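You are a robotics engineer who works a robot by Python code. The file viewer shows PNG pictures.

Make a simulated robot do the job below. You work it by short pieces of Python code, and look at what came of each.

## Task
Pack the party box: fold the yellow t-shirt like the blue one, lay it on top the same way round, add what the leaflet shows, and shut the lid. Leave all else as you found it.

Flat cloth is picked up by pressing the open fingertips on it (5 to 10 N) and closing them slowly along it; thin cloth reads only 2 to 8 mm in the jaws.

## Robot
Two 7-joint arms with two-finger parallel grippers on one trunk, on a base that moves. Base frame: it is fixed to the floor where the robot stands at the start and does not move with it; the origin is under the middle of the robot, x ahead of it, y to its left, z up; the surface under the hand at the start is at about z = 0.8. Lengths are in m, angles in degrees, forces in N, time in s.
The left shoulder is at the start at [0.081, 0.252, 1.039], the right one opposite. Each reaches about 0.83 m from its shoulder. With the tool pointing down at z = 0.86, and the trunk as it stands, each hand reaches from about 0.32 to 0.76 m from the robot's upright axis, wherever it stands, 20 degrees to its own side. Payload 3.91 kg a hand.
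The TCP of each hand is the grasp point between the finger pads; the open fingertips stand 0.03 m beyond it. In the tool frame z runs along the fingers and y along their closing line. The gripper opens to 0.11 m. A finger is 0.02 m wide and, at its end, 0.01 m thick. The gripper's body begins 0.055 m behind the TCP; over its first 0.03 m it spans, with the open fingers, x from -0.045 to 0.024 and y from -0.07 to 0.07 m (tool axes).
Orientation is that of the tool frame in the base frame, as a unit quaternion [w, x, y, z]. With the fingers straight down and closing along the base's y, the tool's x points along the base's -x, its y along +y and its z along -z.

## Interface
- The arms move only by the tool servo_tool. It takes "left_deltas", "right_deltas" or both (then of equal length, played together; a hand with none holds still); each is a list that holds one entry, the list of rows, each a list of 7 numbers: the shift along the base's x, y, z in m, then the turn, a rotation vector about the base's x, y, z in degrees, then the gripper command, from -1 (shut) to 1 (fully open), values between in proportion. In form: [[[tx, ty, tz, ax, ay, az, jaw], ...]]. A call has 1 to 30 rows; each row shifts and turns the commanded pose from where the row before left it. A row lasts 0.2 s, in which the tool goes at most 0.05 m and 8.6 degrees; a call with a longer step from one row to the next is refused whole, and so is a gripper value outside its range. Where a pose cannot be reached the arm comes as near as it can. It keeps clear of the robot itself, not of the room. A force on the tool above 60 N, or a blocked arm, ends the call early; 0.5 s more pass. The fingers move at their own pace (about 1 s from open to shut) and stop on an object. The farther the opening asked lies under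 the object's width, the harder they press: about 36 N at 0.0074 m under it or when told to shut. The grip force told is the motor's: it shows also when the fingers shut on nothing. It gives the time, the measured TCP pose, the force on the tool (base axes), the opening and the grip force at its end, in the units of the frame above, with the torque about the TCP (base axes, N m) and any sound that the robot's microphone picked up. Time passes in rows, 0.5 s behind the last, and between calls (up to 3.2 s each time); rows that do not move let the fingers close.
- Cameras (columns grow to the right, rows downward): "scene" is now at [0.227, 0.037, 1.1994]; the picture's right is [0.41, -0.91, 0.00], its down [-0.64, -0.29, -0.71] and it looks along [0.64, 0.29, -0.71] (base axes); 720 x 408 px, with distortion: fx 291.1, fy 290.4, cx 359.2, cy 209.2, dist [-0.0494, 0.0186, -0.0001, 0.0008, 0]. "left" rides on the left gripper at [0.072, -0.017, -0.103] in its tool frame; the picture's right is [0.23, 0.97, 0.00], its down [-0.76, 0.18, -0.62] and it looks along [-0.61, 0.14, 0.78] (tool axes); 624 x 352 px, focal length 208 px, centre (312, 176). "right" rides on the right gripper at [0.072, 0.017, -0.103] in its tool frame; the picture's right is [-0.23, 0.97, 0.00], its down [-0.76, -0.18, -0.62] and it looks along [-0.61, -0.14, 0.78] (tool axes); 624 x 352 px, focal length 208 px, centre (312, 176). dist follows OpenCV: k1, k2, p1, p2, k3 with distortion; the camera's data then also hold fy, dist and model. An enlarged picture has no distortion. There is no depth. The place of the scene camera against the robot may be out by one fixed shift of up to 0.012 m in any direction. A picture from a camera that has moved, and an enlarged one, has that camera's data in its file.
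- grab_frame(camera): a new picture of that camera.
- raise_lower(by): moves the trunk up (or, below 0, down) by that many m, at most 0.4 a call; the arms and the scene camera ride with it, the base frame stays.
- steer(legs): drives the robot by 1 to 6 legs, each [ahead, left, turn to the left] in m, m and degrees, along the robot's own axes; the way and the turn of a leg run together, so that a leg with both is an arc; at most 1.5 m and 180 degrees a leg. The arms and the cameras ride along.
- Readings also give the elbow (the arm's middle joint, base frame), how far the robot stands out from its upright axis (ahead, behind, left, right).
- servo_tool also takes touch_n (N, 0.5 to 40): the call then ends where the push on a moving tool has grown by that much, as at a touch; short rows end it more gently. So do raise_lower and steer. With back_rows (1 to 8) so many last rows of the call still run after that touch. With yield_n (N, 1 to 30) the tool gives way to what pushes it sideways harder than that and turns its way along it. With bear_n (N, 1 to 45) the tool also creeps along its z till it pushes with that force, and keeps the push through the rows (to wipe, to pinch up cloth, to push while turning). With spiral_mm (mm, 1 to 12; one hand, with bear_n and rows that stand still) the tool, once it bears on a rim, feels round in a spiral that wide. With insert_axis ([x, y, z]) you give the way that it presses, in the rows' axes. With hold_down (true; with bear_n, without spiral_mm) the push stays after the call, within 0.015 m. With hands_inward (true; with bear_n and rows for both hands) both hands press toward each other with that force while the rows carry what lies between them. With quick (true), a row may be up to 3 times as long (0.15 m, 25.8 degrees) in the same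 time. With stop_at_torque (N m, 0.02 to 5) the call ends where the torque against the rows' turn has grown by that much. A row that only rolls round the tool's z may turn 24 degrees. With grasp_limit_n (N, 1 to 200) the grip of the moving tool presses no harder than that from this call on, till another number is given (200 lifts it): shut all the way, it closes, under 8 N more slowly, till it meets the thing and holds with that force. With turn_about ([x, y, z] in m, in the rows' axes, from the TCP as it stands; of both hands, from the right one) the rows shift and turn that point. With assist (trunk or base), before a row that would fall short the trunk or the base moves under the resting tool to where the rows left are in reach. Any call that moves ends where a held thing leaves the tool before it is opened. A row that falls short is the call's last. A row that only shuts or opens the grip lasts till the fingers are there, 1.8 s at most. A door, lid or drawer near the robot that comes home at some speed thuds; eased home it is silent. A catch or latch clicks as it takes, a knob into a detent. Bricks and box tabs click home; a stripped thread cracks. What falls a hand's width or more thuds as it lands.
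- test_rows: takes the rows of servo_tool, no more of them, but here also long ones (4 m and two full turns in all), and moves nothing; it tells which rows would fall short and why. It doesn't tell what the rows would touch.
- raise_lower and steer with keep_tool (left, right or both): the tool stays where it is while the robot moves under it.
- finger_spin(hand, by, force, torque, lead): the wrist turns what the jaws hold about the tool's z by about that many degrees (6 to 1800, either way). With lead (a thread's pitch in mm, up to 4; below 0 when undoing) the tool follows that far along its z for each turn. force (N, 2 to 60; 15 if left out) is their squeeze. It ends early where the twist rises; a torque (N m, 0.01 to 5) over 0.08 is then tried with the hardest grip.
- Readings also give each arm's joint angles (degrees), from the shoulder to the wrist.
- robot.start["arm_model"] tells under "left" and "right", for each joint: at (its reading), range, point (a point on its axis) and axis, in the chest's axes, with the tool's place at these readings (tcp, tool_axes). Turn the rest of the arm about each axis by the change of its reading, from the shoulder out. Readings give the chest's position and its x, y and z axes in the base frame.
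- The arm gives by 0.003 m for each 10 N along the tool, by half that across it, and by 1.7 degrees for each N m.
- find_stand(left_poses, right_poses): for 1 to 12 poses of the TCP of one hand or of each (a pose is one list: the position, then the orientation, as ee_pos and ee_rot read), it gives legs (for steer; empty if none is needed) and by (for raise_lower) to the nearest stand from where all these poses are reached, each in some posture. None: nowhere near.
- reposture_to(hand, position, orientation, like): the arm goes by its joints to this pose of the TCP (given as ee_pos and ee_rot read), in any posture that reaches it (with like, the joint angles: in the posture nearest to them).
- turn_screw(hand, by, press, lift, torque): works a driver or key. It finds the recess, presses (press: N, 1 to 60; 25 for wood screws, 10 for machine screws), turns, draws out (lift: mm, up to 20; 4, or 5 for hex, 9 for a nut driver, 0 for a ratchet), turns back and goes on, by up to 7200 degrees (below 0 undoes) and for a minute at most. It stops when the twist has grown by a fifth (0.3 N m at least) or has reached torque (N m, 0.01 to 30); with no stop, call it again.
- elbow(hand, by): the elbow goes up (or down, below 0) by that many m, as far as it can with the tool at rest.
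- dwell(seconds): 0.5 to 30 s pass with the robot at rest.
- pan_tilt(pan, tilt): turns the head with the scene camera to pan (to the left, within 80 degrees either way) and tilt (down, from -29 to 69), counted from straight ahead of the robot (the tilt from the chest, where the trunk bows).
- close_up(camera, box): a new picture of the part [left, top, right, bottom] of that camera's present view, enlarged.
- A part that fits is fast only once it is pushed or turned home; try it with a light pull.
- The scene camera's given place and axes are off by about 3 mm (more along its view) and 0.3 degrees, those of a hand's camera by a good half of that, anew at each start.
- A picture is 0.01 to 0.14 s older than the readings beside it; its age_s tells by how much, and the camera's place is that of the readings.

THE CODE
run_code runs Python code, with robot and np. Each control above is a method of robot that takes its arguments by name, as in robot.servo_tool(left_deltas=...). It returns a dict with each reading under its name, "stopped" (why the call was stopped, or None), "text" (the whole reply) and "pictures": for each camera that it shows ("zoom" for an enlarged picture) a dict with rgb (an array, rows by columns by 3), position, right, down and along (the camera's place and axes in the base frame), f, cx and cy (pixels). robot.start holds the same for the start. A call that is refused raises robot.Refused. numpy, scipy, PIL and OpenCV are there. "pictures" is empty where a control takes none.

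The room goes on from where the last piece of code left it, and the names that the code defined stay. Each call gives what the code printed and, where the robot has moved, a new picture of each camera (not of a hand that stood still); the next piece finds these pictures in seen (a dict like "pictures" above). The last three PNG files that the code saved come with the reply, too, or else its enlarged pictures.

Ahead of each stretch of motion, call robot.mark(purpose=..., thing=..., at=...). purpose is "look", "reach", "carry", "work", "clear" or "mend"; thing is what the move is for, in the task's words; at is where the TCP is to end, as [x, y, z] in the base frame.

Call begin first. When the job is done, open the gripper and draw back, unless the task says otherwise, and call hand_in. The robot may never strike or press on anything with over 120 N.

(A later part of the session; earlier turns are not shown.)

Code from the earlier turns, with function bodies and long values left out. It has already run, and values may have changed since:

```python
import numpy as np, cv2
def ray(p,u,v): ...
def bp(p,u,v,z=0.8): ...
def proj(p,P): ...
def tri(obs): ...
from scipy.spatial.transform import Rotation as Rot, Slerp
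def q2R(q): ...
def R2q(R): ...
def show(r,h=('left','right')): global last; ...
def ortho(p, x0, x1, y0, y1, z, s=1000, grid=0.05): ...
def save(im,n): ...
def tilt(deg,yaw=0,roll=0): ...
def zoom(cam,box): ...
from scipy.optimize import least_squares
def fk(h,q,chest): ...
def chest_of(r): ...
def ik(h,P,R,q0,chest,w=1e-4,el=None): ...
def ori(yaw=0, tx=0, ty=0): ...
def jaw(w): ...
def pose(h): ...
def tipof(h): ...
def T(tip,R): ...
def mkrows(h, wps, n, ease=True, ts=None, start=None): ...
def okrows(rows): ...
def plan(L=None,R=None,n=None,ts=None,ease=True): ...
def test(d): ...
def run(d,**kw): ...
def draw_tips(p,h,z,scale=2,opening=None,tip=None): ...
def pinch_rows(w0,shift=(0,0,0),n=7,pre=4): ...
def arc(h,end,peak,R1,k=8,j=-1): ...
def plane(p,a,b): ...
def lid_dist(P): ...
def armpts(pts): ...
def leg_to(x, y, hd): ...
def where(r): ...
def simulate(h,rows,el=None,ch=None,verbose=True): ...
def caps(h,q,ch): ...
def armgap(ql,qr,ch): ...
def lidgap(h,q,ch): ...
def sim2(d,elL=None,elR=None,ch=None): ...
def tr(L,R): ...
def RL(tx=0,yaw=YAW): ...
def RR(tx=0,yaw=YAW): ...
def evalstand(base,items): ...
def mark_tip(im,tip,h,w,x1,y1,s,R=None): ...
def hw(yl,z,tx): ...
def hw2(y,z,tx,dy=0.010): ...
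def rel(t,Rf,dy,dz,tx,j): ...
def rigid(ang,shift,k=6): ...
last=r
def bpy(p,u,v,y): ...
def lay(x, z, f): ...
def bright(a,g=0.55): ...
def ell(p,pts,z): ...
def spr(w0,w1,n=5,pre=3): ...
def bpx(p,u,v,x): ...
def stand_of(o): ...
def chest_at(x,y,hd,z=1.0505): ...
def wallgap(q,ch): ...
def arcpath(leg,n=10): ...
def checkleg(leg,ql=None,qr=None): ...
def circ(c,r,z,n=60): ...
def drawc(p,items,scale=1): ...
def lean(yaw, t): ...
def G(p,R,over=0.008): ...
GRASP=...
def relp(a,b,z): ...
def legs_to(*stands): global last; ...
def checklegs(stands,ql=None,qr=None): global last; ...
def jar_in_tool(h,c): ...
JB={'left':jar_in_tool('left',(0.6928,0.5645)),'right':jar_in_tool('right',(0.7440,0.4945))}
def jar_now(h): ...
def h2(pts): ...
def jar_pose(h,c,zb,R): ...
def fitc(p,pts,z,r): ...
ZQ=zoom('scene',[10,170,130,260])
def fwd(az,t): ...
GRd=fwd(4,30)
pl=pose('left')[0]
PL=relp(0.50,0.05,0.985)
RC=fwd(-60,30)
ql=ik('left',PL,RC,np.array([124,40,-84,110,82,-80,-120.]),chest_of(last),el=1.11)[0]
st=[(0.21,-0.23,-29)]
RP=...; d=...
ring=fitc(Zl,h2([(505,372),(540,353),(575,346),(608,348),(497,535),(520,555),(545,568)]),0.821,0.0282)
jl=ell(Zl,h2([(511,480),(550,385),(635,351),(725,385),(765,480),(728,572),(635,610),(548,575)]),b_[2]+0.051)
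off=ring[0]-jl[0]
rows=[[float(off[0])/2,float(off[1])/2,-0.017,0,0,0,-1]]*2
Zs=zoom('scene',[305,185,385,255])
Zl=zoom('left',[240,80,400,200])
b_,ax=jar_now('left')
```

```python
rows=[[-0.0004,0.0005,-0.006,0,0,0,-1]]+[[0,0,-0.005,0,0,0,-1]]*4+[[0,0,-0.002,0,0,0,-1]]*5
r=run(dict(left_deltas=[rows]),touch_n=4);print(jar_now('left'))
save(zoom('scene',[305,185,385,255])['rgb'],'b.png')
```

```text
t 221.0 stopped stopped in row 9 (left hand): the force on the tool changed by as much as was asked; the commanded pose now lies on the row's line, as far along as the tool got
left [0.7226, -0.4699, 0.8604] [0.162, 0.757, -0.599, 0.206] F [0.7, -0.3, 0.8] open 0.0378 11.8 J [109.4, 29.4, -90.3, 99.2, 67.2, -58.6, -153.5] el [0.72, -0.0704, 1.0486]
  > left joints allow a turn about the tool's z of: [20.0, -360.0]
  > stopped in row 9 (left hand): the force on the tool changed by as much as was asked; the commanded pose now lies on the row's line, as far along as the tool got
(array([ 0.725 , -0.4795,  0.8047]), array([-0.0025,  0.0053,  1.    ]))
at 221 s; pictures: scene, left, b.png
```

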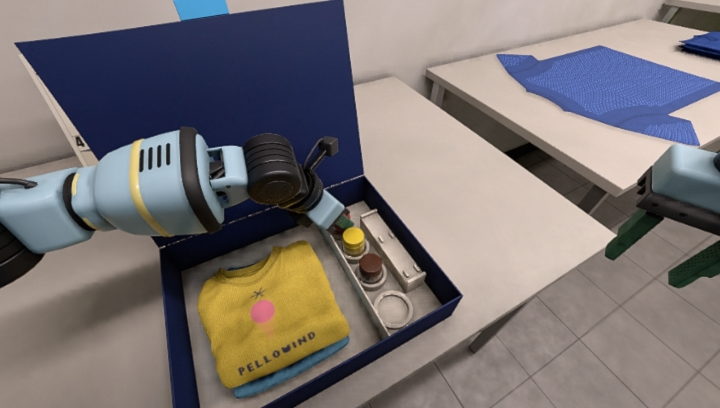

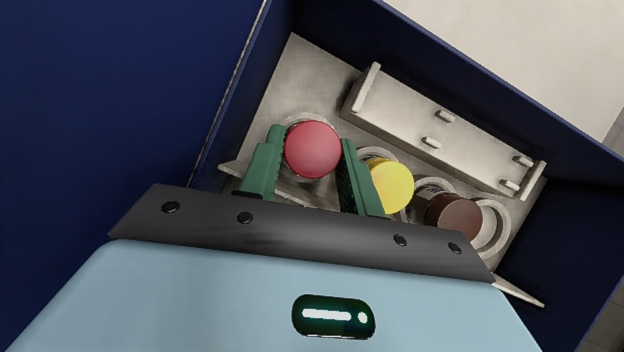

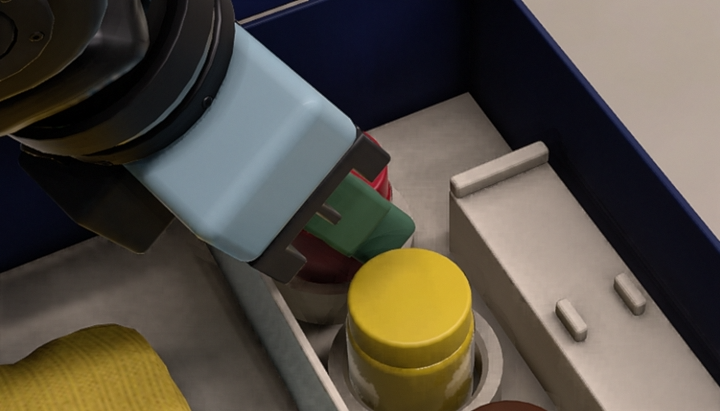

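```python
ZREST=zoom('left',[320,40,580,230])
robot.mark(purpose='clear',thing='red jar',at=[0.68,-0.40,0.99])
j=jaw(0.045)
r=run(dict(left_deltas=[[[0,0,0,0,0,0,j],[0,0,0,0,0,0,j],[0,0.001,0.012,0,0,0,j],[0,0.003,0.025,0,0,0,j]]]))
pl=pose('left')[0]
PL=relp(0.46,0.17,0.985);RCu=lean(-125,0)
d=plan(L=[(pl+[-0.04,0.03,0.07],fwd(-65,22),j),(relp(0.47,0.10,0.985),ori(-185),jaw(0.03)),(PL,RCu,jaw(0.025))],n=16)
sim2(d)
if test(d):
    robot.mark(purpose='reach',thing='pink cup',at=[1.105,0.28,0.86])
    r=run(d)
    st=[(0.325,0.10,-29)]
    if checklegs(st)>0.035:
        r=robot.steer(legs=legs_to(*st));show(r);where(r)
        ZC=zoom('scene',[60,150,220,260])
```

```text
t 222.3 stopped None
left [0.7211, -0.4647, 0.8959] [0.161, 0.758, -0.598, 0.203] F [0.5, 0.3, 0.3] open 0.045 0.1 J [112.5, 30.5, -88.0, 101.2, 71.2, -62.2, -153.8] el [0.7204, -0.062, 1.0653]
  > left joints allow a turn about the tool's z of: [20.0, -360.0]
gap [0.308 0.299 0.29  0.282 0.276 0.275 0.274 0.273 0.273 0.273 0.275 0.278
 0.283 0.291 0.301 0.312 0.323 0.334 0.344 0.354 0.362 0.37  0.374 0.374
 0.374 0.374] 
lid 0.029 0.383 elY 0.0 err 0.0 [ 109.   39.  -64.  114.   90. -111.  -23.] [123.  72. -72. 129. -75. 106. -86.]
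26 rows: every row is in reach
t 227.9 stopped None
left [0.6894, -0.3032, 0.9847] [0.0, 0.889, 0.458, 0.0] F [-0.3, 0.5, 0.1] open 0.0252 0.1 J [126.7, 42.2, -86.0, 113.5, 98.6, -95.7, -24.4] el [0.7173, 0.005, 1.139]
  > left joints allow a turn about the tool's z of: [140.0, -200.0]
leg [-0.053  0.344  0.   ] wall 0.378 lid 0.017 0.257 max x 0.325
at 228 s; pictures: scene, left, 363_zoom.png
```

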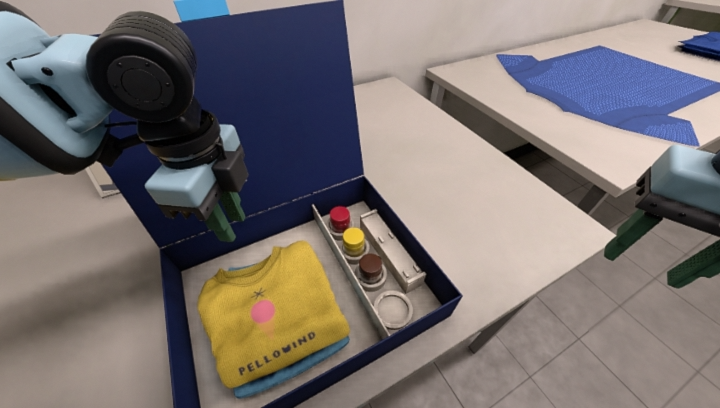

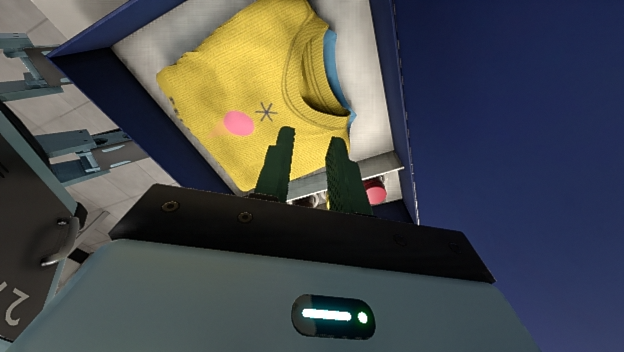

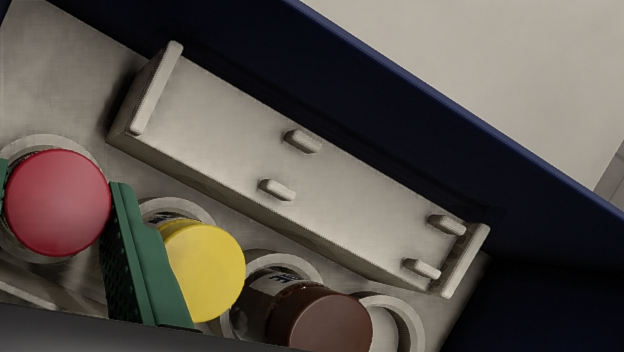

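```python
st=[(0.23,-0.04,-29),(0.325,0.10,-29)]
if checklegs(st)>0.035:
    r=robot.steer(legs=legs_to(*st));show(r);where(r)
    S=robot.grab_frame(camera='scene')['pictures']['scene'];uv=proj(S,[1.135,0.28,0.825])[0];print(uv)
    ZC=zoom('scene',[int(uv[0]-50),int(uv[1]-35),int(uv[0]+50),int(uv[1]+35)])
```

```text
leg [-0.068  0.176  0.   ] wall 0.518 lid 0.053 0.350 max x 0.230
leg [0.015 0.169 0.   ] wall 0.378 lid 0.051 0.257 max x 0.325
t 231.9 stopped None
left [0.8109, 0.0257, 0.9858] [0.001, 0.888, 0.459, -0.001] F [-0.4, -0.2, -0.6] open 0.0252 0.1 J [126.7, 42.2, -86.0, 113.5, 98.6, -95.7, -24.5] el [0.8405, 0.3304, 1.1386]
right [0.5016, -0.368, 1.0209] [-0.002, 0.53, 0.848, -0.001] F [0.0, 0.2, -0.2] open 0.05 0.0 J [122.7, 71.9, -71.9, 128.9, -75.5, 105.8, -85.6] el [0.2331, -0.4903, 1.1211]
base [0.3295, 0.0961, -28.9] out [0.515, 0.302, 0.517, 0.631] chest [0.3737, 0.0701, 1.1137] [0.763, -0.419, -0.4922] [-0.368, 0.146]
[ 99.5337 205.596 ]
at 232 s; pictures: scene, right, left, 370_zoom.png
```

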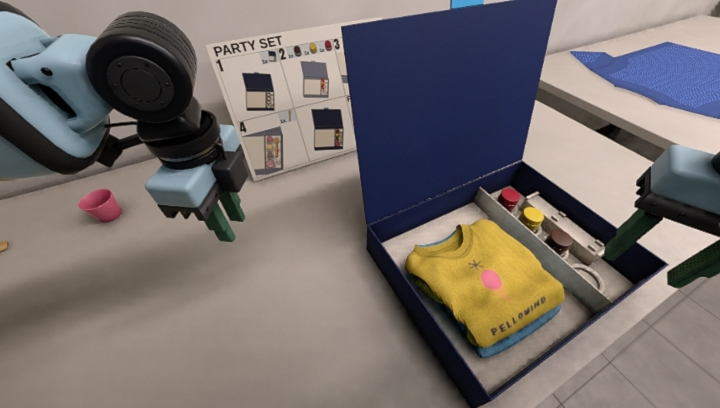

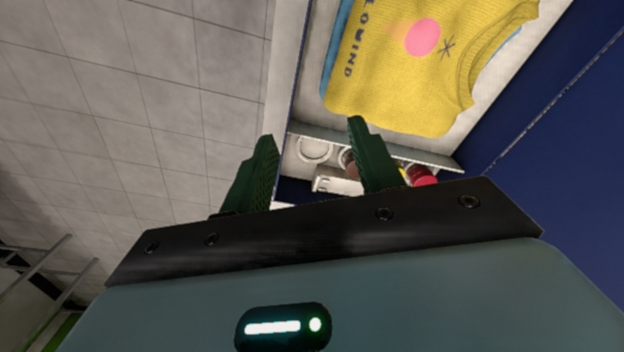

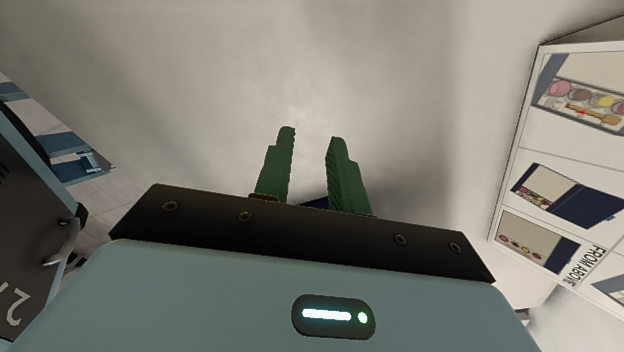

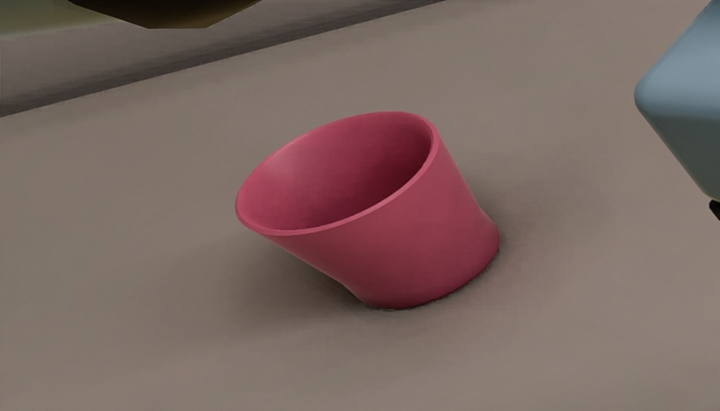

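```python
print(ell(ZC,[(360,301),(390,309),(430,301),(470,281),(495,255),(499,235)],0.801))
top=[(236,208),(258,170),(310,133),(385,111),(425,119),(439,145),(420,183),(360,219),(280,236),(245,227)]
for z in (0.84,0.845,0.85,0.855): print(z,ell(ZC,top,z))
```

```text
(array([1.1267, 0.2729]), np.float64(0.023424010976361462))
0.84 (array([1.1387, 0.278 ]), np.float64(0.031025969766476327))
0.845 (array([1.1313, 0.2747]), np.float64(0.03066018375181038))
0.85 (array([1.1239, 0.2713]), np.float64(0.03029439773709036))
0.855 (array([1.1166, 0.268 ]), np.float64(0.029928611722421877))
at 232 s; pictures: none, as the robot has not moved
```

```python
CUP=np.array([1.132,0.277]);GC=ori(-90,0,11);j=jaw(0.025)
d=plan(L=[(T([1.0,0.21,0.935],ori(-100,0,6)),ori(-100,0,6),j),(T([CUP[0]-0.031,CUP[1],0.872],GC),GC,j)],n=12)
sim2(d)
if test(d):
    r=run(d);print(tipof('left'))
    Zl=zoom('left',[250,50,470,200]);save(drawc(Zl,[(CUP,0.0304,0.848),(CUP,0.023,0.801)],2),'a.png')
```

```text
gap [0.374 0.374 0.374 0.374 0.374 0.374 0.374 0.374 0.374 0.374 0.374 0.374
 0.374] 
lid 0.14 0.246 elY 0.459 err 0.0 [ 134.   62. -115.   74.   93.  -71.  -50.] [123.  72. -72. 129. -76. 106. -86.]
13 rows: every row is in reach
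t 234.9 stopped None
left [1.0949, 0.2787, 0.9001] [0.067, 0.705, 0.703, 0.069] F [0.3, -0.2, 0.7] open 0.0252 0.0 J [116.2, 63.5, -88.3, 73.7, 81.9, -80.1, -50.4] el [0.8015, 0.4487, 1.0959]
  > left joints allow a turn about the tool's z of: [120.0, -220.0]
[1.1006 0.2788 0.8707]
at 235 s; pictures: scene, left, a.png
```

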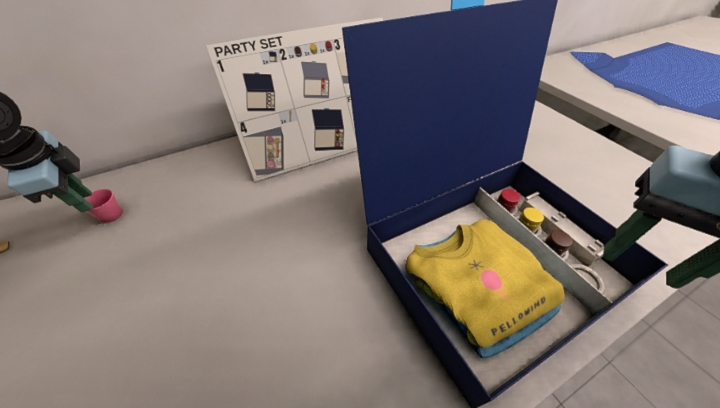

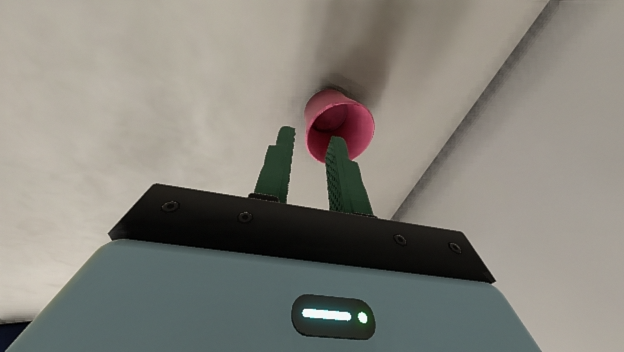

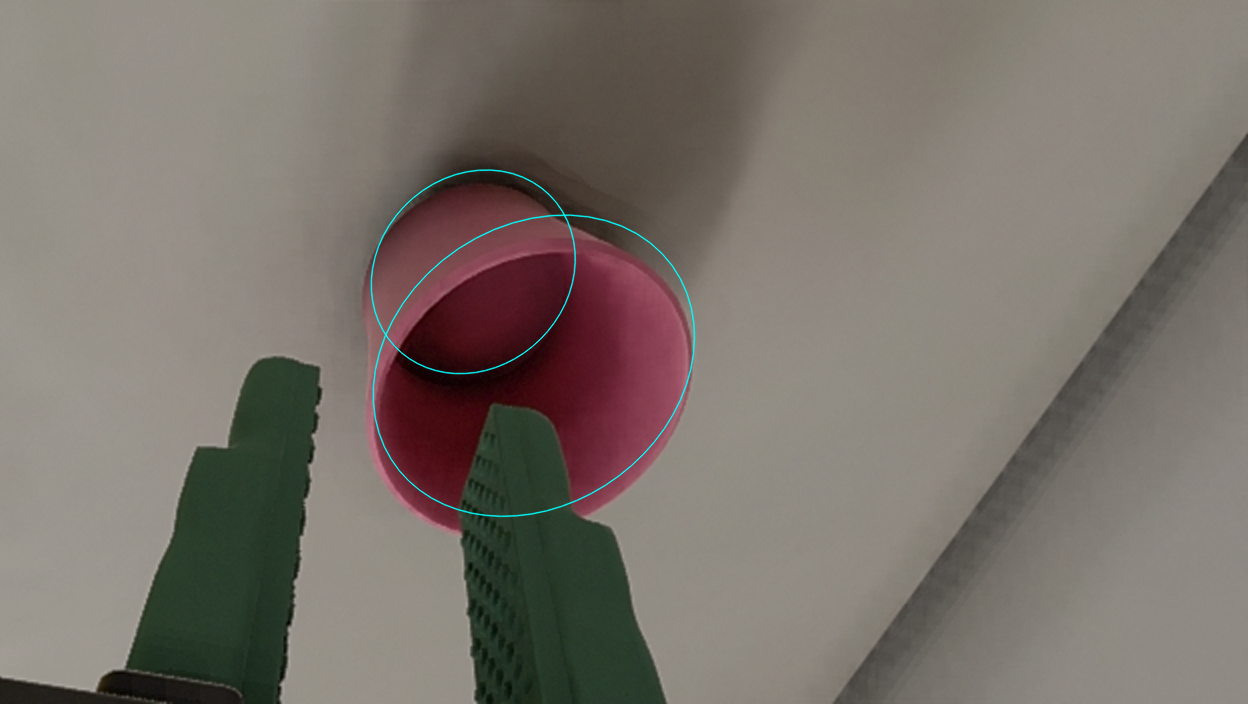

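```python
top=h2([(371,420),(395,340),(470,268),(570,240),(650,265),(692,355),(660,455),(590,512),(455,531),(400,503)])
for z in (0.846,0.849,0.852): print(z,ell(Zl,top,z))
print(ell(Zl,h2([(365,290),(385,232),(430,195),(480,183),(530,197),(555,217)]),0.8015))
CUP=ell(Zl,top,0.849)[0]+np.array([0,0.001]);RC_=ell(Zl,top,0.849)[1]
tipc=[CUP[0]-(RC_-0.001)+0.017*np.tan(np.radians(11))+0.001,CUP[1],0.832]
d=plan(L=[(T(np.array(tipc)+[-0.005,0,0.025],GC),GC,j),(T(tipc,GC),GC,jaw(0.02))],n=5)
if test(d):
    r=run(d)
    save(drawc(zoom('left',[250,70,430,200]),[(CUP,RC_,0.849)]),'a.png')
    rows=[[0,0,0,0,0,0,jaw(w)] for w in (0.015,0.011,0.007,0.003)]+[[0,0,0,0,0,0,-1]]*2
    r=run(dict(left_deltas=[rows]),grasp_limit_n=12)
    GRASP['left']=pose('left');JB['left']=jar_in_tool('left',CUP);print(JB['left'])
    ZgL=zoom('left',[250,70,430,200]);save(drawc(ZgL,[(CUP,RC_,0.849),(CUP,0.023,0.801)]),'b.png')
```

```text
0.846 (array([1.1344, 0.2711]), np.float64(0.0314863142004849))
0.849 (array([1.1329, 0.2726]), np.float64(0.03088041976428598))
0.852 (array([1.1315, 0.2741]), np.float64(0.030274525328127952))
(array([1.1317, 0.2739]), np.float64(0.02355375465761792))
5 rows: every row is in reach
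t 236.3 stopped None
left [1.1022, 0.2737, 0.8623] [0.067, 0.704, 0.704, 0.065] F [-0.4, 0.0, -0.3] open 0.0197 0.0 J [114.4, 61.1, -91.8, 70.0, 83.2, -74.6, -51.1] el [0.8085, 0.4374, 1.0866]
  > left joints allow a turn about the tool's z of: [120.0, -220.0]
t 238.4 stopped None
left [1.1022, 0.2736, 0.8623] [0.067, 0.702, 0.707, 0.064] F [0.6, -0.1, -0.3] open 0.0043 11.0 J [114.4, 61.1, -91.8, 70.0, 83.1, -74.7, -50.6] el [0.8085, 0.4374, 1.0866]
  > left joints allow a turn about the tool's z of: [120.0, -220.0]
(array([0.0001, 0.0189, 0.0659]), array([-0.0049,  0.1843, -0.9829]))
at 238 s; pictures: scene, left, a.png, b.png
```

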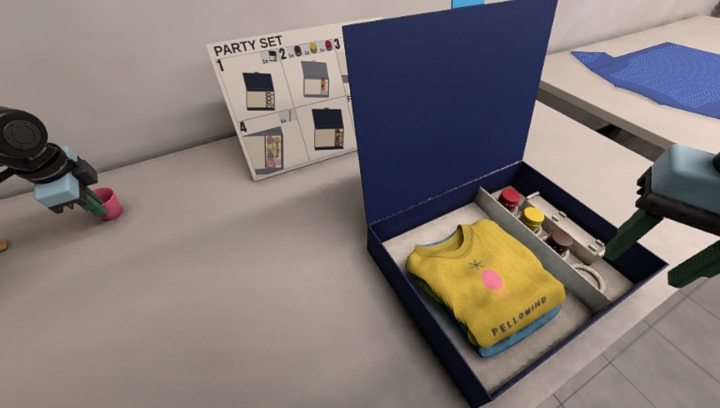

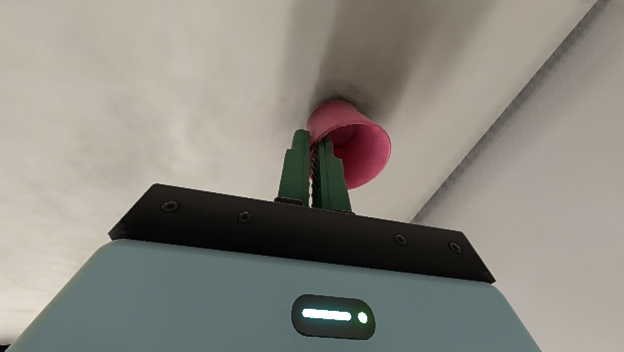

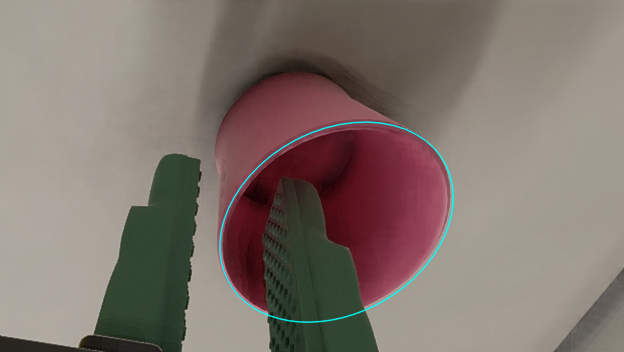

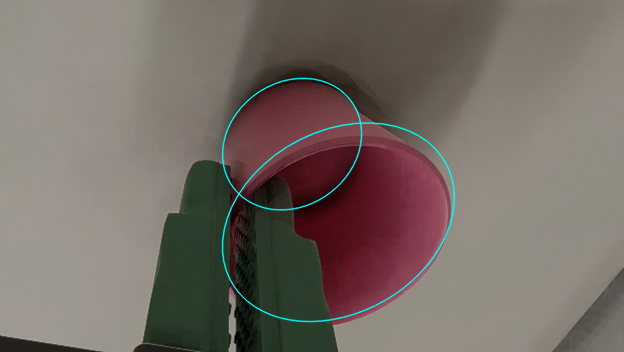

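```python
RPC=Rot.from_euler('z',55,degrees=True)*GC
for base in ((0.17,-0.33,-29),(0.15,-0.33,-25),(0.17,-0.30,-29)):
    ch=chest_at(*base,1.113);q=np.array([124,30,-84,110,82,-80,100.])
    q,e,a,pp=ik('left',jar_pose('left',(0.533,-0.476),0.804,RPC),RPC,q,ch,el=1.06);print(base,q.round(0),round(e,4),'lid %.3f'%lidgap('left',q,ch),'gap %.3f'%armgap(q,last['right_joint angles'],ch),pp[3])
pl=pose('left')[0]
PL=relp(0.44,0.06,0.985)
d=plan(L=[(pl+[-0.01,0,0.05],GC,-1),([0.98,0.19,0.975],Rot.from_euler('z',20,degrees=True)*GC,-1),(PL+[0.03,0.08,0],Rot.from_euler('z',48,degrees=True)*GC,-1),(PL,RPC,-1)],n=18,ts=[0.16,0.45,0.82,1])
sim2(d)
ql=ik('left',PL,RPC,np.array([124,40,-84,110,82,-80,80.]),chest_of(last),el=1.11)[0];print(ql.round(0))
st=[(0.165,-0.32,-29)];g=checklegs(st,ql)
if test(d) and g>0.035:
    robot.mark(purpose='carry',thing='pink cup',at=[0.515,-0.50,0.865])
    r=run(d)
    r=robot.steer(legs=legs_to(*st));show(r);where(r)
```

```text
(0.17, -0.33, -29) [111.  12. -93. 109.  83. -99.  92.] 0.0 lid 0.097 gap 0.194 [ 0.6561 -0.2686  1.0636]
(0.15, -0.33, -25) [111.   9. -92. 104.  82. -99.  85.] 0.0 lid 0.128 gap 0.176 [ 0.6246 -0.2517  1.0638]
(0.17, -0.3, -29) [111.   7. -92. 103.  83. -99.  90.] 0.0 lid 0.108 gap 0.168 [ 0.6452 -0.2622  1.0636]
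gap [0.374 0.374 0.374 0.374 0.374 0.374 0.374 0.374 0.374 0.374 0.374 0.374
 0.374 0.374 0.374 0.374 0.368 0.336 0.311 0.292 0.276 0.263 0.253 0.245
 0.238 0.232] 
lid 0.076 0.246 elY 0.454 err 0.0 [ 117.   17.  -75.  105.   89. -115.   81.] [123.  72. -72. 129. -75. 106. -86.]
[ 121.   18.  -80.  105.   92. -111.   81.]
leg [ 0.057 -0.444 -0.1  ] wall 0.430 lid 0.064 0.251 max x 0.330
26 rows: every row is in reach
t 244.1 stopped None
left [0.7438, -0.0638, 0.9845] [0.029, 0.301, 0.949, 0.095] F [0.9, 0.4, 0.1] open 0.0043 10.8 J [131.4, 18.0, -91.1, 104.6, 99.5, -100.9, 80.0] el [0.8256, 0.1968, 1.1681]
  > left joints allow a turn about the tool's z of: [250.0, -90.0]
t 248.6 stopped None
left [0.5773, -0.4874, 0.9847] [0.03, 0.304, 0.947, 0.096] F [0.4, 0.0, -0.8] open 0.0043 11.1 J [131.4, 18.0, -91.1, 104.6, 99.6, -101.0, 79.9] el [0.665, -0.2255, 1.1689]
right [0.3315, -0.7859, 1.0209] [-0.001, 0.534, 0.846, -0.002] F [-0.5, 0.2, 0.1] open 0.05 0.0 J [123.4, 71.8, -72.1, 128.8, -75.1, 106.0, -85.5] el [0.0606, -0.9086, 1.1182]
base [0.1621, -0.3259, -29.1] out [0.489, 0.302, 0.38, 0.629] chest [0.2096, -0.3466, 1.1118] [0.7581, -0.4247, -0.4949] [-0.366, 0.149]
at 249 s; pictures: scene, right, left
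```

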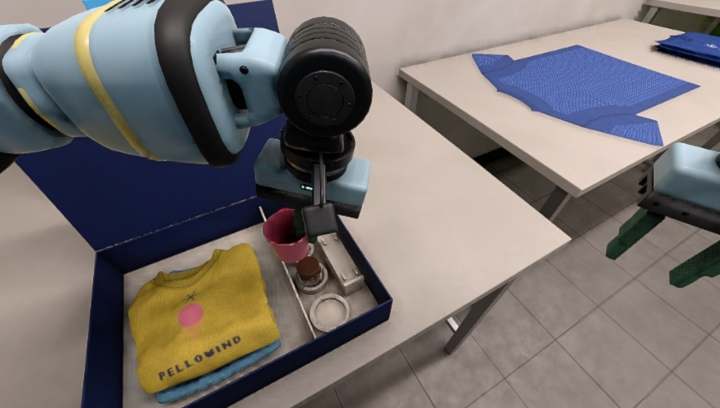

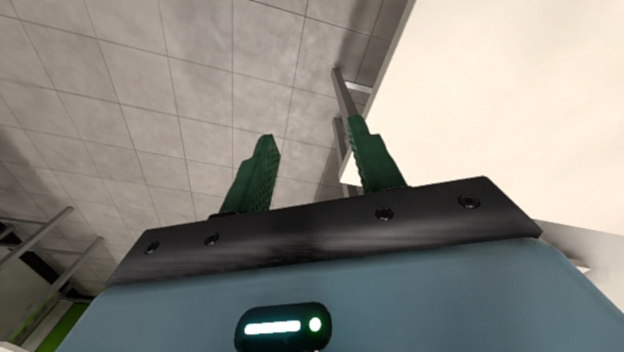

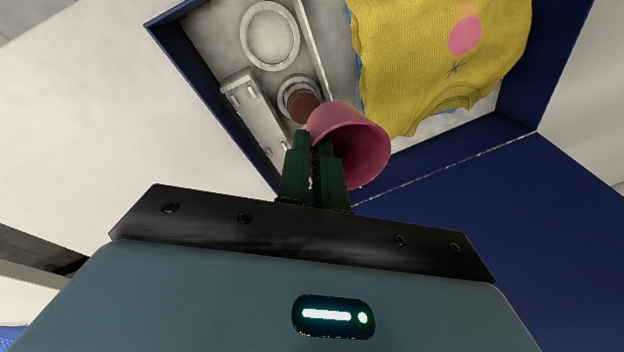

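```python
Zl=zoom('left',[225,0,405,195]);Zs=zoom('scene',[250,200,370,340])
print(Zl['rgb'].shape,Zs['rgb'].shape)
b_,ax=jar_now('left');print(b_,ax)
it=[(b_[:2],0.0233,b_[2]),(b_[:2],0.0305,b_[2]+0.048),((0.533,-0.476),0.0305,0.821)]
save(drawc(Zl,it,2),'a.png');save(drawc(Zs,it,2),'b.png')
```

```text
(352, 624, 3) (411, 720, 3)
[ 0.5956 -0.4615  0.9239] [-0.0042 -0.0169  0.9998]
at 249 s; pictures: a.png, b.png
```

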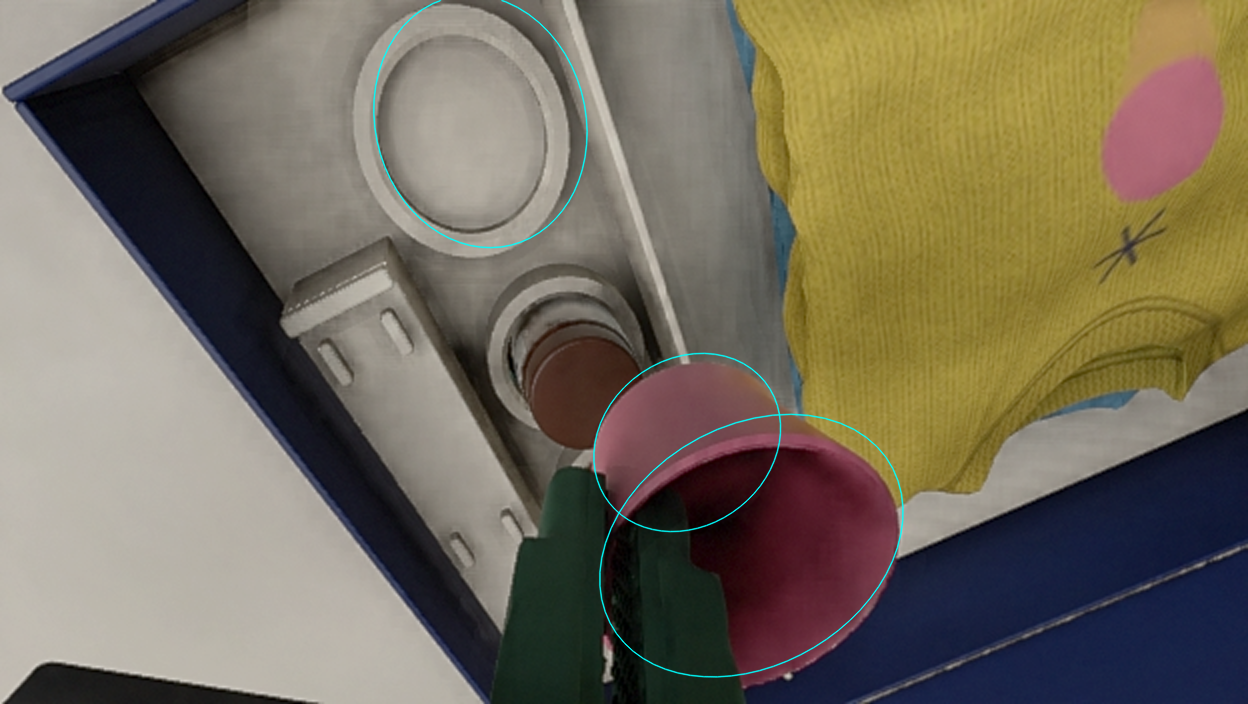

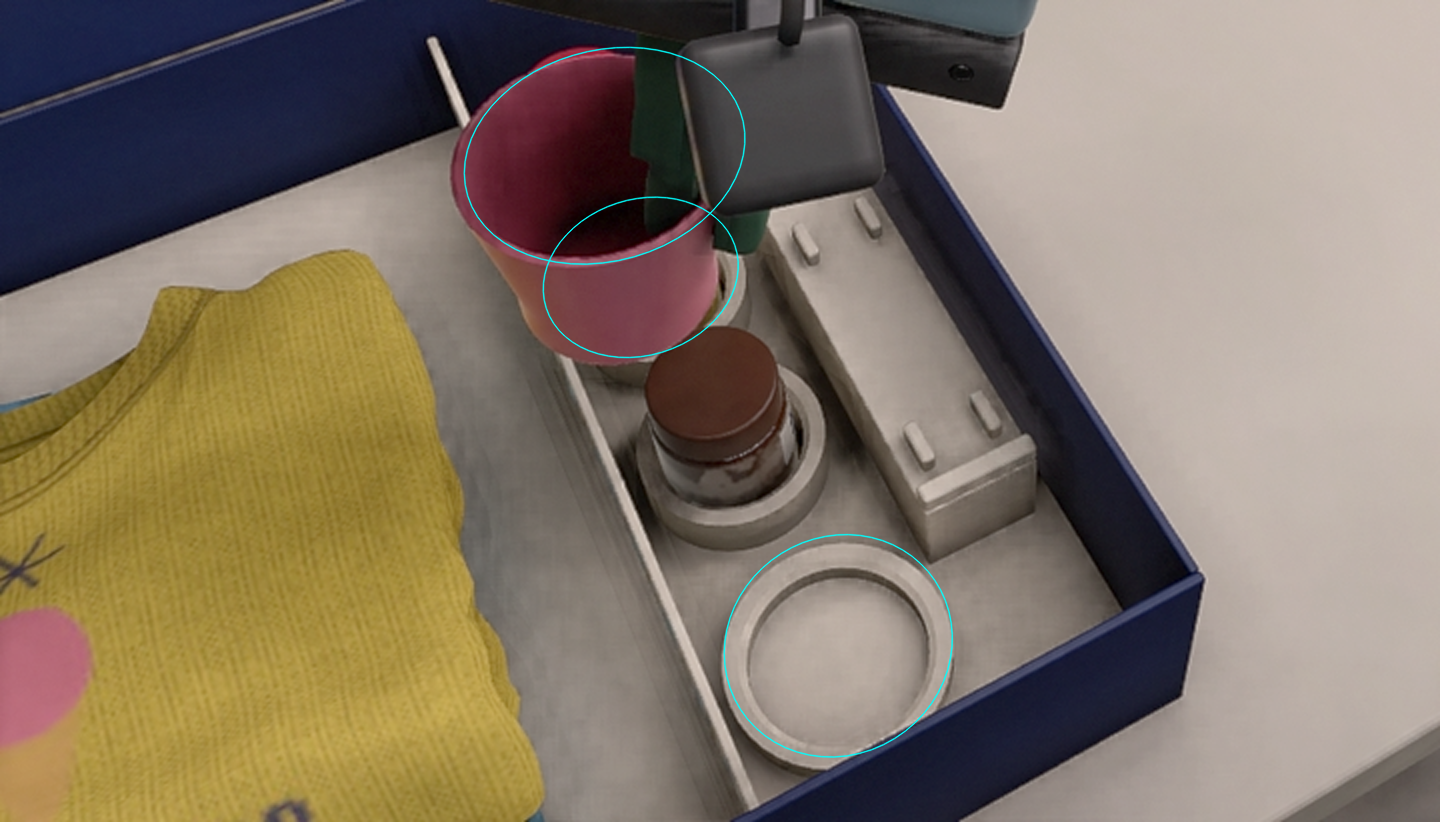

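```python
rl=h2([(353,120),(375,45),(445,4),(520,45),(570,140),(545,225),(475,257),(395,215)]);rs=h2([(722,670),(755,585),(845,541),(925,575),(953,645),(915,727),(830,765),(750,738)])
for z in (0.809,0.812,0.815): print(z,ell(Zl,rl,z),ell(Zs,rs,z))
def cupres(x,views):
    c=x[:3];ax=np.array([x[3],x[4],1.]);ax/=np.linalg.norm(ax);e=[]
    for p,pts,hh,rr,off in views:
        for u,v in pts:
            o,dd=ray(p,u,v);o=o+off;cc=c+ax*hh;Q=o+dd*((cc-o)@ax)/(dd@ax);e.append(np.linalg.norm(Q-cc)-rr)
    return e
rimL=h2([(625,508),(690,455),(780,433),(860,458),(899,525),(880,605),(815,662),(750,686)]);footL=h2([(597,445),(620,395),(670,365),(720,361),(765,390)])
rimS=h2([(452,180),(475,110),(540,68),(610,53),(470,228),(520,258),(580,264),(650,248),(695,218)]);footS=h2([(530,325),(560,355),(610,366),(670,348),(710,310)])
x0=np.r_[b_,0,0];z3=np.zeros(3)
s=least_squares(cupres,x0,args=([(Zl,rimL,0.0485,0.0305,z3),(Zl,footL,0.001,0.0233,z3)],));print('left only',s.x,np.abs(s.fun).max())
s2=least_squares(cupres,x0,args=([(Zs,rimS,0.0485,0.0305,z3),(Zs,footS,0.001,0.0233,z3)],));print('scene only',s2.x,np.abs(s2.fun).max())
```

```text
0.809 (array([ 0.5351, -0.4823]), np.float64(0.03194779385970386)) (array([ 0.5358, -0.4762]), np.float64(0.03139956369917434))
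0.812 (array([ 0.5347, -0.4822]), np.float64(0.03159990499735244)) (array([ 0.5345, -0.4758]), np.float64(0.031191389796192445))
0.815 (array([ 0.5343, -0.4822]), np.float64(0.0312520161350039)) (array([ 0.5333, -0.4755]), np.float64(0.030983215893222952))
left only [ 0.5949 -0.4621  0.928   0.0093 -0.0481] 0.0007153918842147076
scene only [ 0.5944 -0.4565  0.9239  0.0212 -0.0444] 0.000564185144167749
at 249 s; pictures: none, as the robot has not moved
```

```python
P,R=pose('left');ax=np.array([0.013,-0.046,1]);ax/=np.linalg.norm(ax)
JB['left']=(R.inv().apply(np.array([0.5949,-0.4621,0.926])-P),R.inv().apply(ax))
RPC=Rot.align_vectors([[0,0,1]],[ax])[0]*R
d=plan(L=[(jar_pose('left',(0.545,-0.479),0.895,RPC),RPC,-1),(jar_pose('left',(0.5347,-0.4818),0.86,RPC),RPC,-1),(jar_pose('left',(0.5347,-0.4818),0.825,RPC),RPC,-1)],n=9)
if test(d):
    r=run(d);b_,ax=jar_now('left');print(b_,ax)
    it=[(b_[:2],0.0233,b_[2]),(b_[:2],0.0305,b_[2]+0.0485),((0.5347,-0.4822),0.0316,0.812),((0.5347,-0.4822),0.0245,0.812)]
    Zl=zoom('left',[260,60,420,200]);save(drawc(Zl,it,2),'a.png');Zs=zoom('scene',[285,265,385,345]);save(Zs['rgb'],'b.png')
```

```text
9 rows: every row is in reach
t 250.8 stopped None
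left [0.5143, -0.5021, 0.8858] [0.043, 0.303, 0.949, 0.073] F [0.2, -0.5, -0.1] open 0.0043 11.6 J [123.7, 11.6, -98.1, 110.7, 89.2, -91.4, 92.7] el [0.6537, -0.2672, 1.1135]
  > left joints allow a turn about the tool's z of: [260.0, -80.0]
[ 0.5326 -0.4799  0.8261] [0.0023 0.006  1.    ]
at 251 s; pictures: scene, left, a.png, b.png
```

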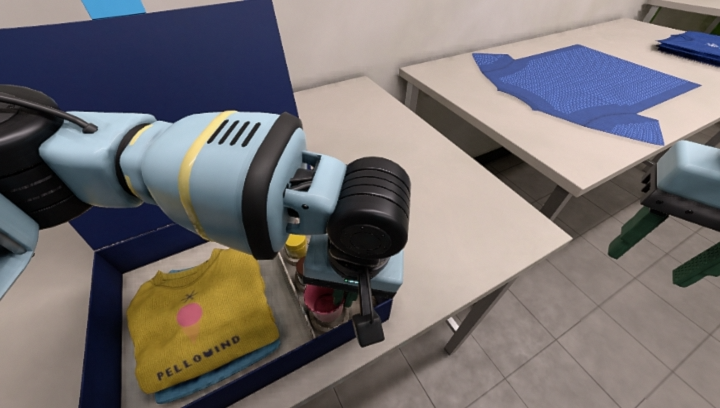

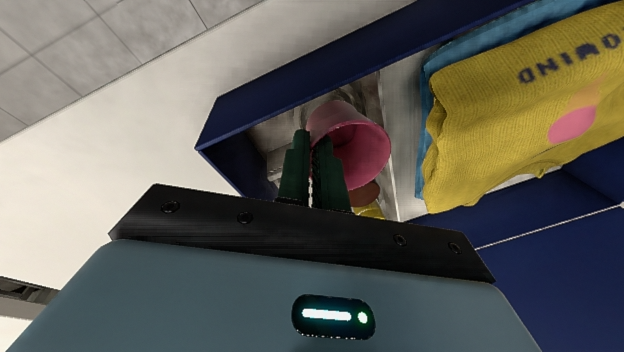

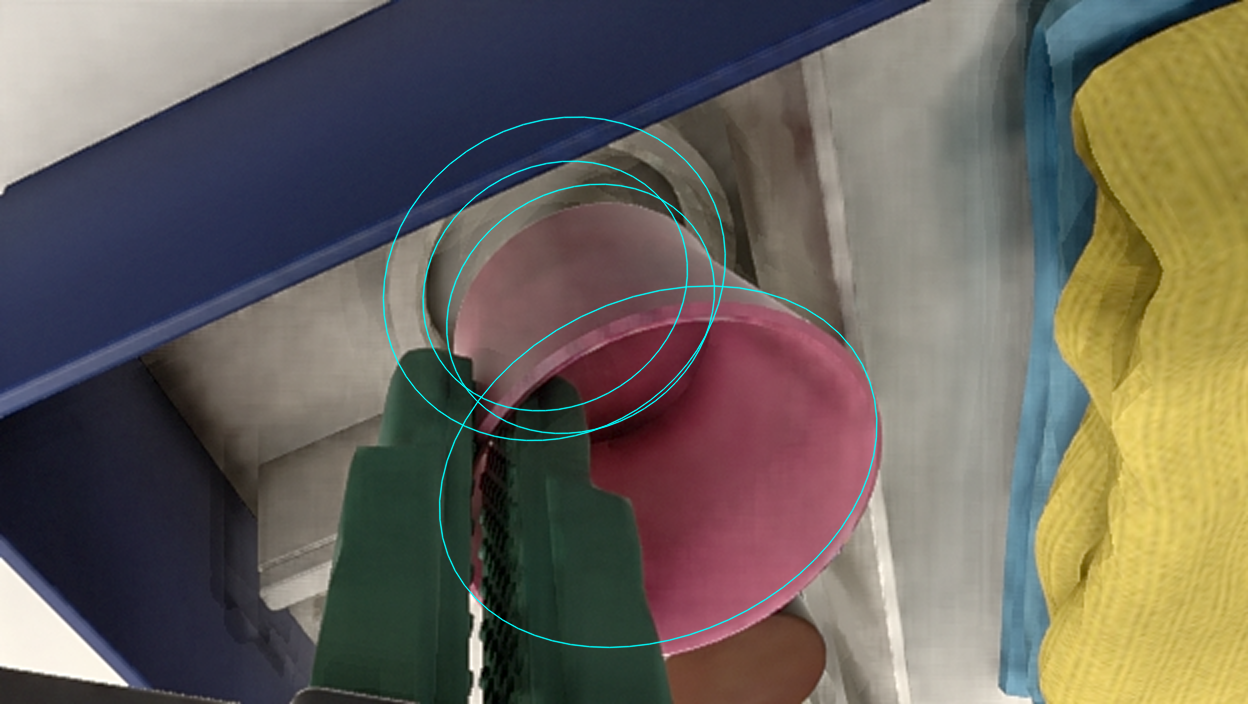

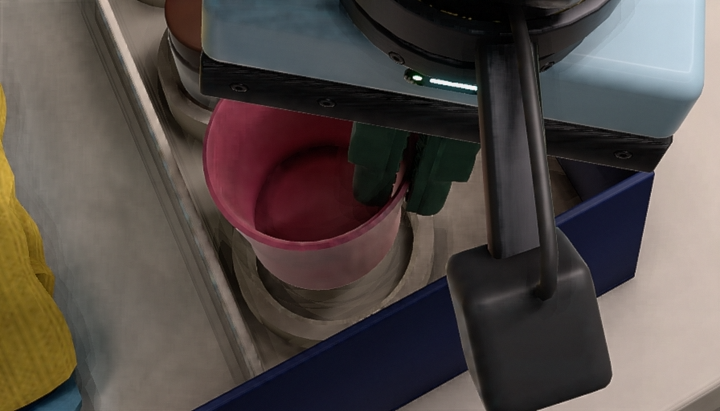

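```python
ring=fitc(Zl,h2([(386,300),(392,262),(410,225),(390,345),(655,130),(700,165),(728,215),(733,255)]),0.812,0.0316)
s=least_squares(cupres,np.r_[b_,0,0],args=([(Zl,h2([(485,420),(560,352),(650,312),(720,302),(820,330),(880,440),(845,540),(760,618),(668,655)]),0.0485,0.0305,z3),(Zl,h2([(455,335),(475,275),(530,222),(600,202),(660,213),(700,245)]),0.001,0.0233,z3)],))
print(ring,s.x,np.abs(s.fun).max())
c_=fitc(Zl,h2([(455,335),(475,275),(530,222),(600,202),(660,213),(700,245)]),b_[2]+0.001,0.0233);print(c_)
rS=fitc(Zs,[(232,250),(243,295),(275,328),(320,340),(430,275),(433,240)],0.812,0.0312);cS=fitc(Zs,[(262,265),(285,284),(320,290),(355,281),(385,255)],b_[2]-0.001,0.0233);print(rS,cS)
```

```text
(array([ 0.5349, -0.481 ]), np.float64(0.0012)) [ 0.5351 -0.4799  0.8269 -0.0041  0.004 ] 0.00031699750154250486
(array([ 0.5354, -0.4797]), np.float64(0.0001))
(array([ 0.5326, -0.4763]), np.float64(0.001)) (array([ 0.536 , -0.4753]), np.float64(0.0002))
at 251 s; pictures: none, as the robot has not moved
```

```python
rows=[[-0.001,-0.001,-0.006,0,0,0,-1]]+[[0,0,-0.004,0,0,0,-1]]*3+[[0,0,-0.002,0,0,0,-1]]*5
r=run(dict(left_deltas=[rows]),touch_n=3);print(jar_now('left'))
save(bright(zoom('scene',[285,265,385,345])['rgb'],0.75),'b.png');save(bright(zoom('left',[260,60,420,200])['rgb'],0.75),'a.png')
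```

```text
t 252.8 stopped stopped in row 7 (left hand): the force on the tool changed by as much as was asked; the commanded pose now lies on the row's line, as far along as the tool got
left [0.5145, -0.5034, 0.8669] [0.043, 0.303, 0.949, 0.073] F [-1.4, -0.3, -0.3] open 0.0043 10.5 J [121.7, 11.0, -99.6, 110.1, 86.8, -90.3, 93.1] el [0.6534, -0.2691, 1.1021]
  > left joints allow a turn about the tool's z of: [260.0, -80.0]
  > stopped in row 7 (left hand): the force on the tool changed by as much as was asked; the commanded pose now lies on the row's line, as far along as the tool got
(array([ 0.5328, -0.4812,  0.8072]), array([0.0023, 0.006 , 1.    ]))
at 253 s; pictures: scene, left, b.png, a.png
```

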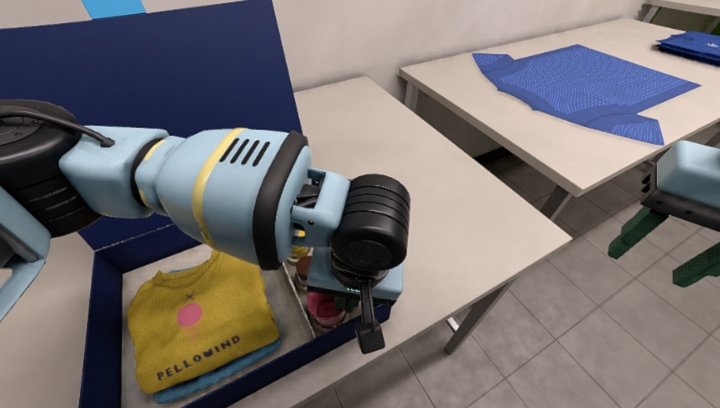

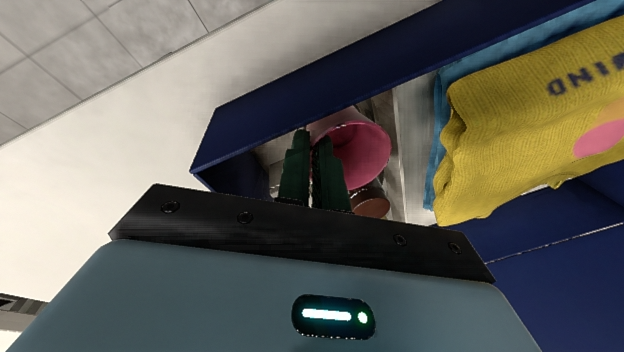

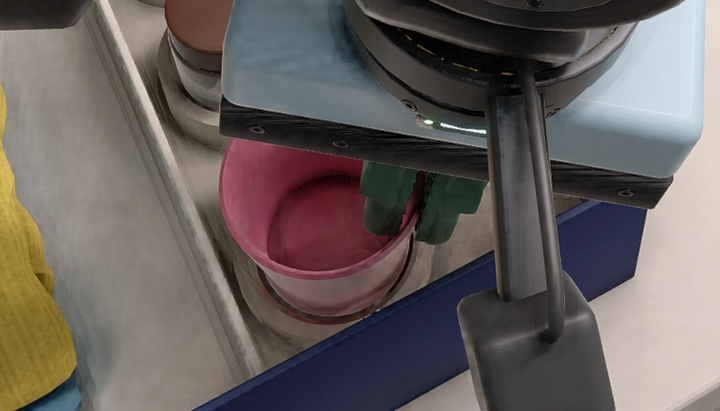

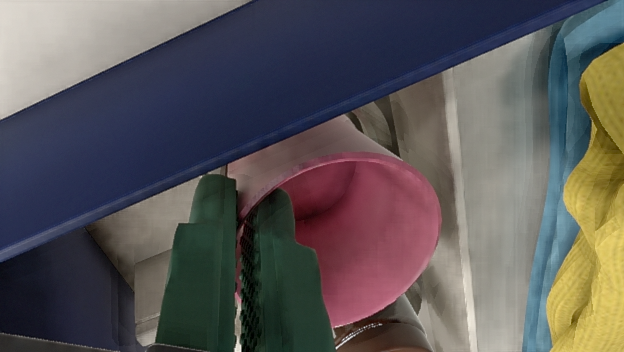

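```python
robot.mark(purpose='clear',thing='pink cup',at=[0.60,-0.38,0.99])
j=jaw(0.015);u=-pose('left')[1].apply([0,0,1])
r=run(dict(left_deltas=[[[0,0,0,0,0,0,j],[0,0,0,0,0,0,j],[*map(float,u*0.012),0,0,0,j],[*map(float,u*0.025),0,0,0,j]]]))
for n,(u_,v_,z) in dict(end=(124,343,0.811),neck=(410,232,0.811),tip=(532,200,0.806),tip1=(527,185,0.806),tip2=(538,213,0.806)).items(): print(n,bp(ZQ,u_,v_,z))
pl=pose('left')[0]
PL=relp(0.44,0.20,0.985)
d=plan(L=[(pl+[0.02,0.03,0.06],ori(-42,0,3),j),(PL,ori(-90),jaw(0.035))],n=10,ts=[0.3,1])
sim2(d)
if test(d):
    robot.mark(purpose='reach',thing='spoon',at=[1.11,0.55,0.835])
    r=run(d)
    save(bright(zoom('scene',[250,200,400,345])['rgb'],0.8),'a.png')
    st=[(0.335,0.285,-30)]
    if checklegs(st)>0.035:
        r=robot.steer(legs=legs_to(*st));show(r);where(r)
        ZQ2=zoom('scene',[10,190,130,265]);save(ZQ2['rgb'],'b.png')
```

```text
t 254.3 stopped None
left [0.5108, -0.5084, 0.9012] [0.044, 0.303, 0.949, 0.073] F [-0.7, 0.0, 0.4] open 0.0151 0.1 J [124.3, 10.6, -96.1, 110.0, 90.7, -93.2, 92.9] el [0.6514, -0.2706, 1.119]
  > left joints allow a turn about the tool's z of: [260.0, -80.0]
end [1.1125 0.5989 0.811 ]
neck [1.1257 0.4984 0.811 ]
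tip [1.1275 0.4535 0.806 ]
tip1 [1.1397 0.4559 0.806 ]
tip2 [1.1168 0.4509 0.806 ]
gap [0.187 0.195 0.208 0.217 0.232 0.25  0.274 0.301 0.328 0.351 0.369 0.374
 0.374] 
lid 0.083 0.457 elY 0.0 err 0.0 [ 124.   47.  -80.  118.   98. -100.   11.] [124.  72. -72. 129. -75. 106. -85.]
13 rows: every row is in reach
t 257.4 stopped None
left [0.6435, -0.366, 0.9856] [-0.003, 0.706, 0.708, 0.002] F [0.3, -0.4, 0.3] open 0.0347 0.0 J [124.2, 46.8, -82.1, 117.8, 98.2, -98.9, 11.1] el [0.673, -0.0623, 1.1258]
  > left joints allow a turn about the tool's z of: [180.0, -160.0]
leg [-0.151  0.617 -0.9  ] wall 0.176 lid 0.047 0.255 max x 0.335
t 263.0 stopped None
left [0.8134, 0.2346, 0.9854] [-0.003, 0.712, 0.702, 0.003] F [-0.3, 0.6, 0.3] open 0.0347 0.0 J [124.2, 46.8, -82.1, 117.8, 98.2, -98.9, 11.2] el [0.8472, 0.5341, 1.1257]
right [0.4964, -0.181, 1.0204] [-0.001, 0.54, 0.842, -0.002] F [-0.6, 0.5, 0.1] open 0.05 0.0 J [123.3, 71.9, -72.2, 128.9, -75.3, 105.9, -85.5] el [0.2256, -0.3016, 1.1198]
base [0.3381, 0.2869, -30.3] out [0.501, 0.302, 0.542, 0.629] chest [0.3804, 0.2575, 1.1113] [0.752, -0.4371, -0.4933] [-0.367, 0.147]
at 263 s; pictures: scene, right, left, a.png, b.png
```

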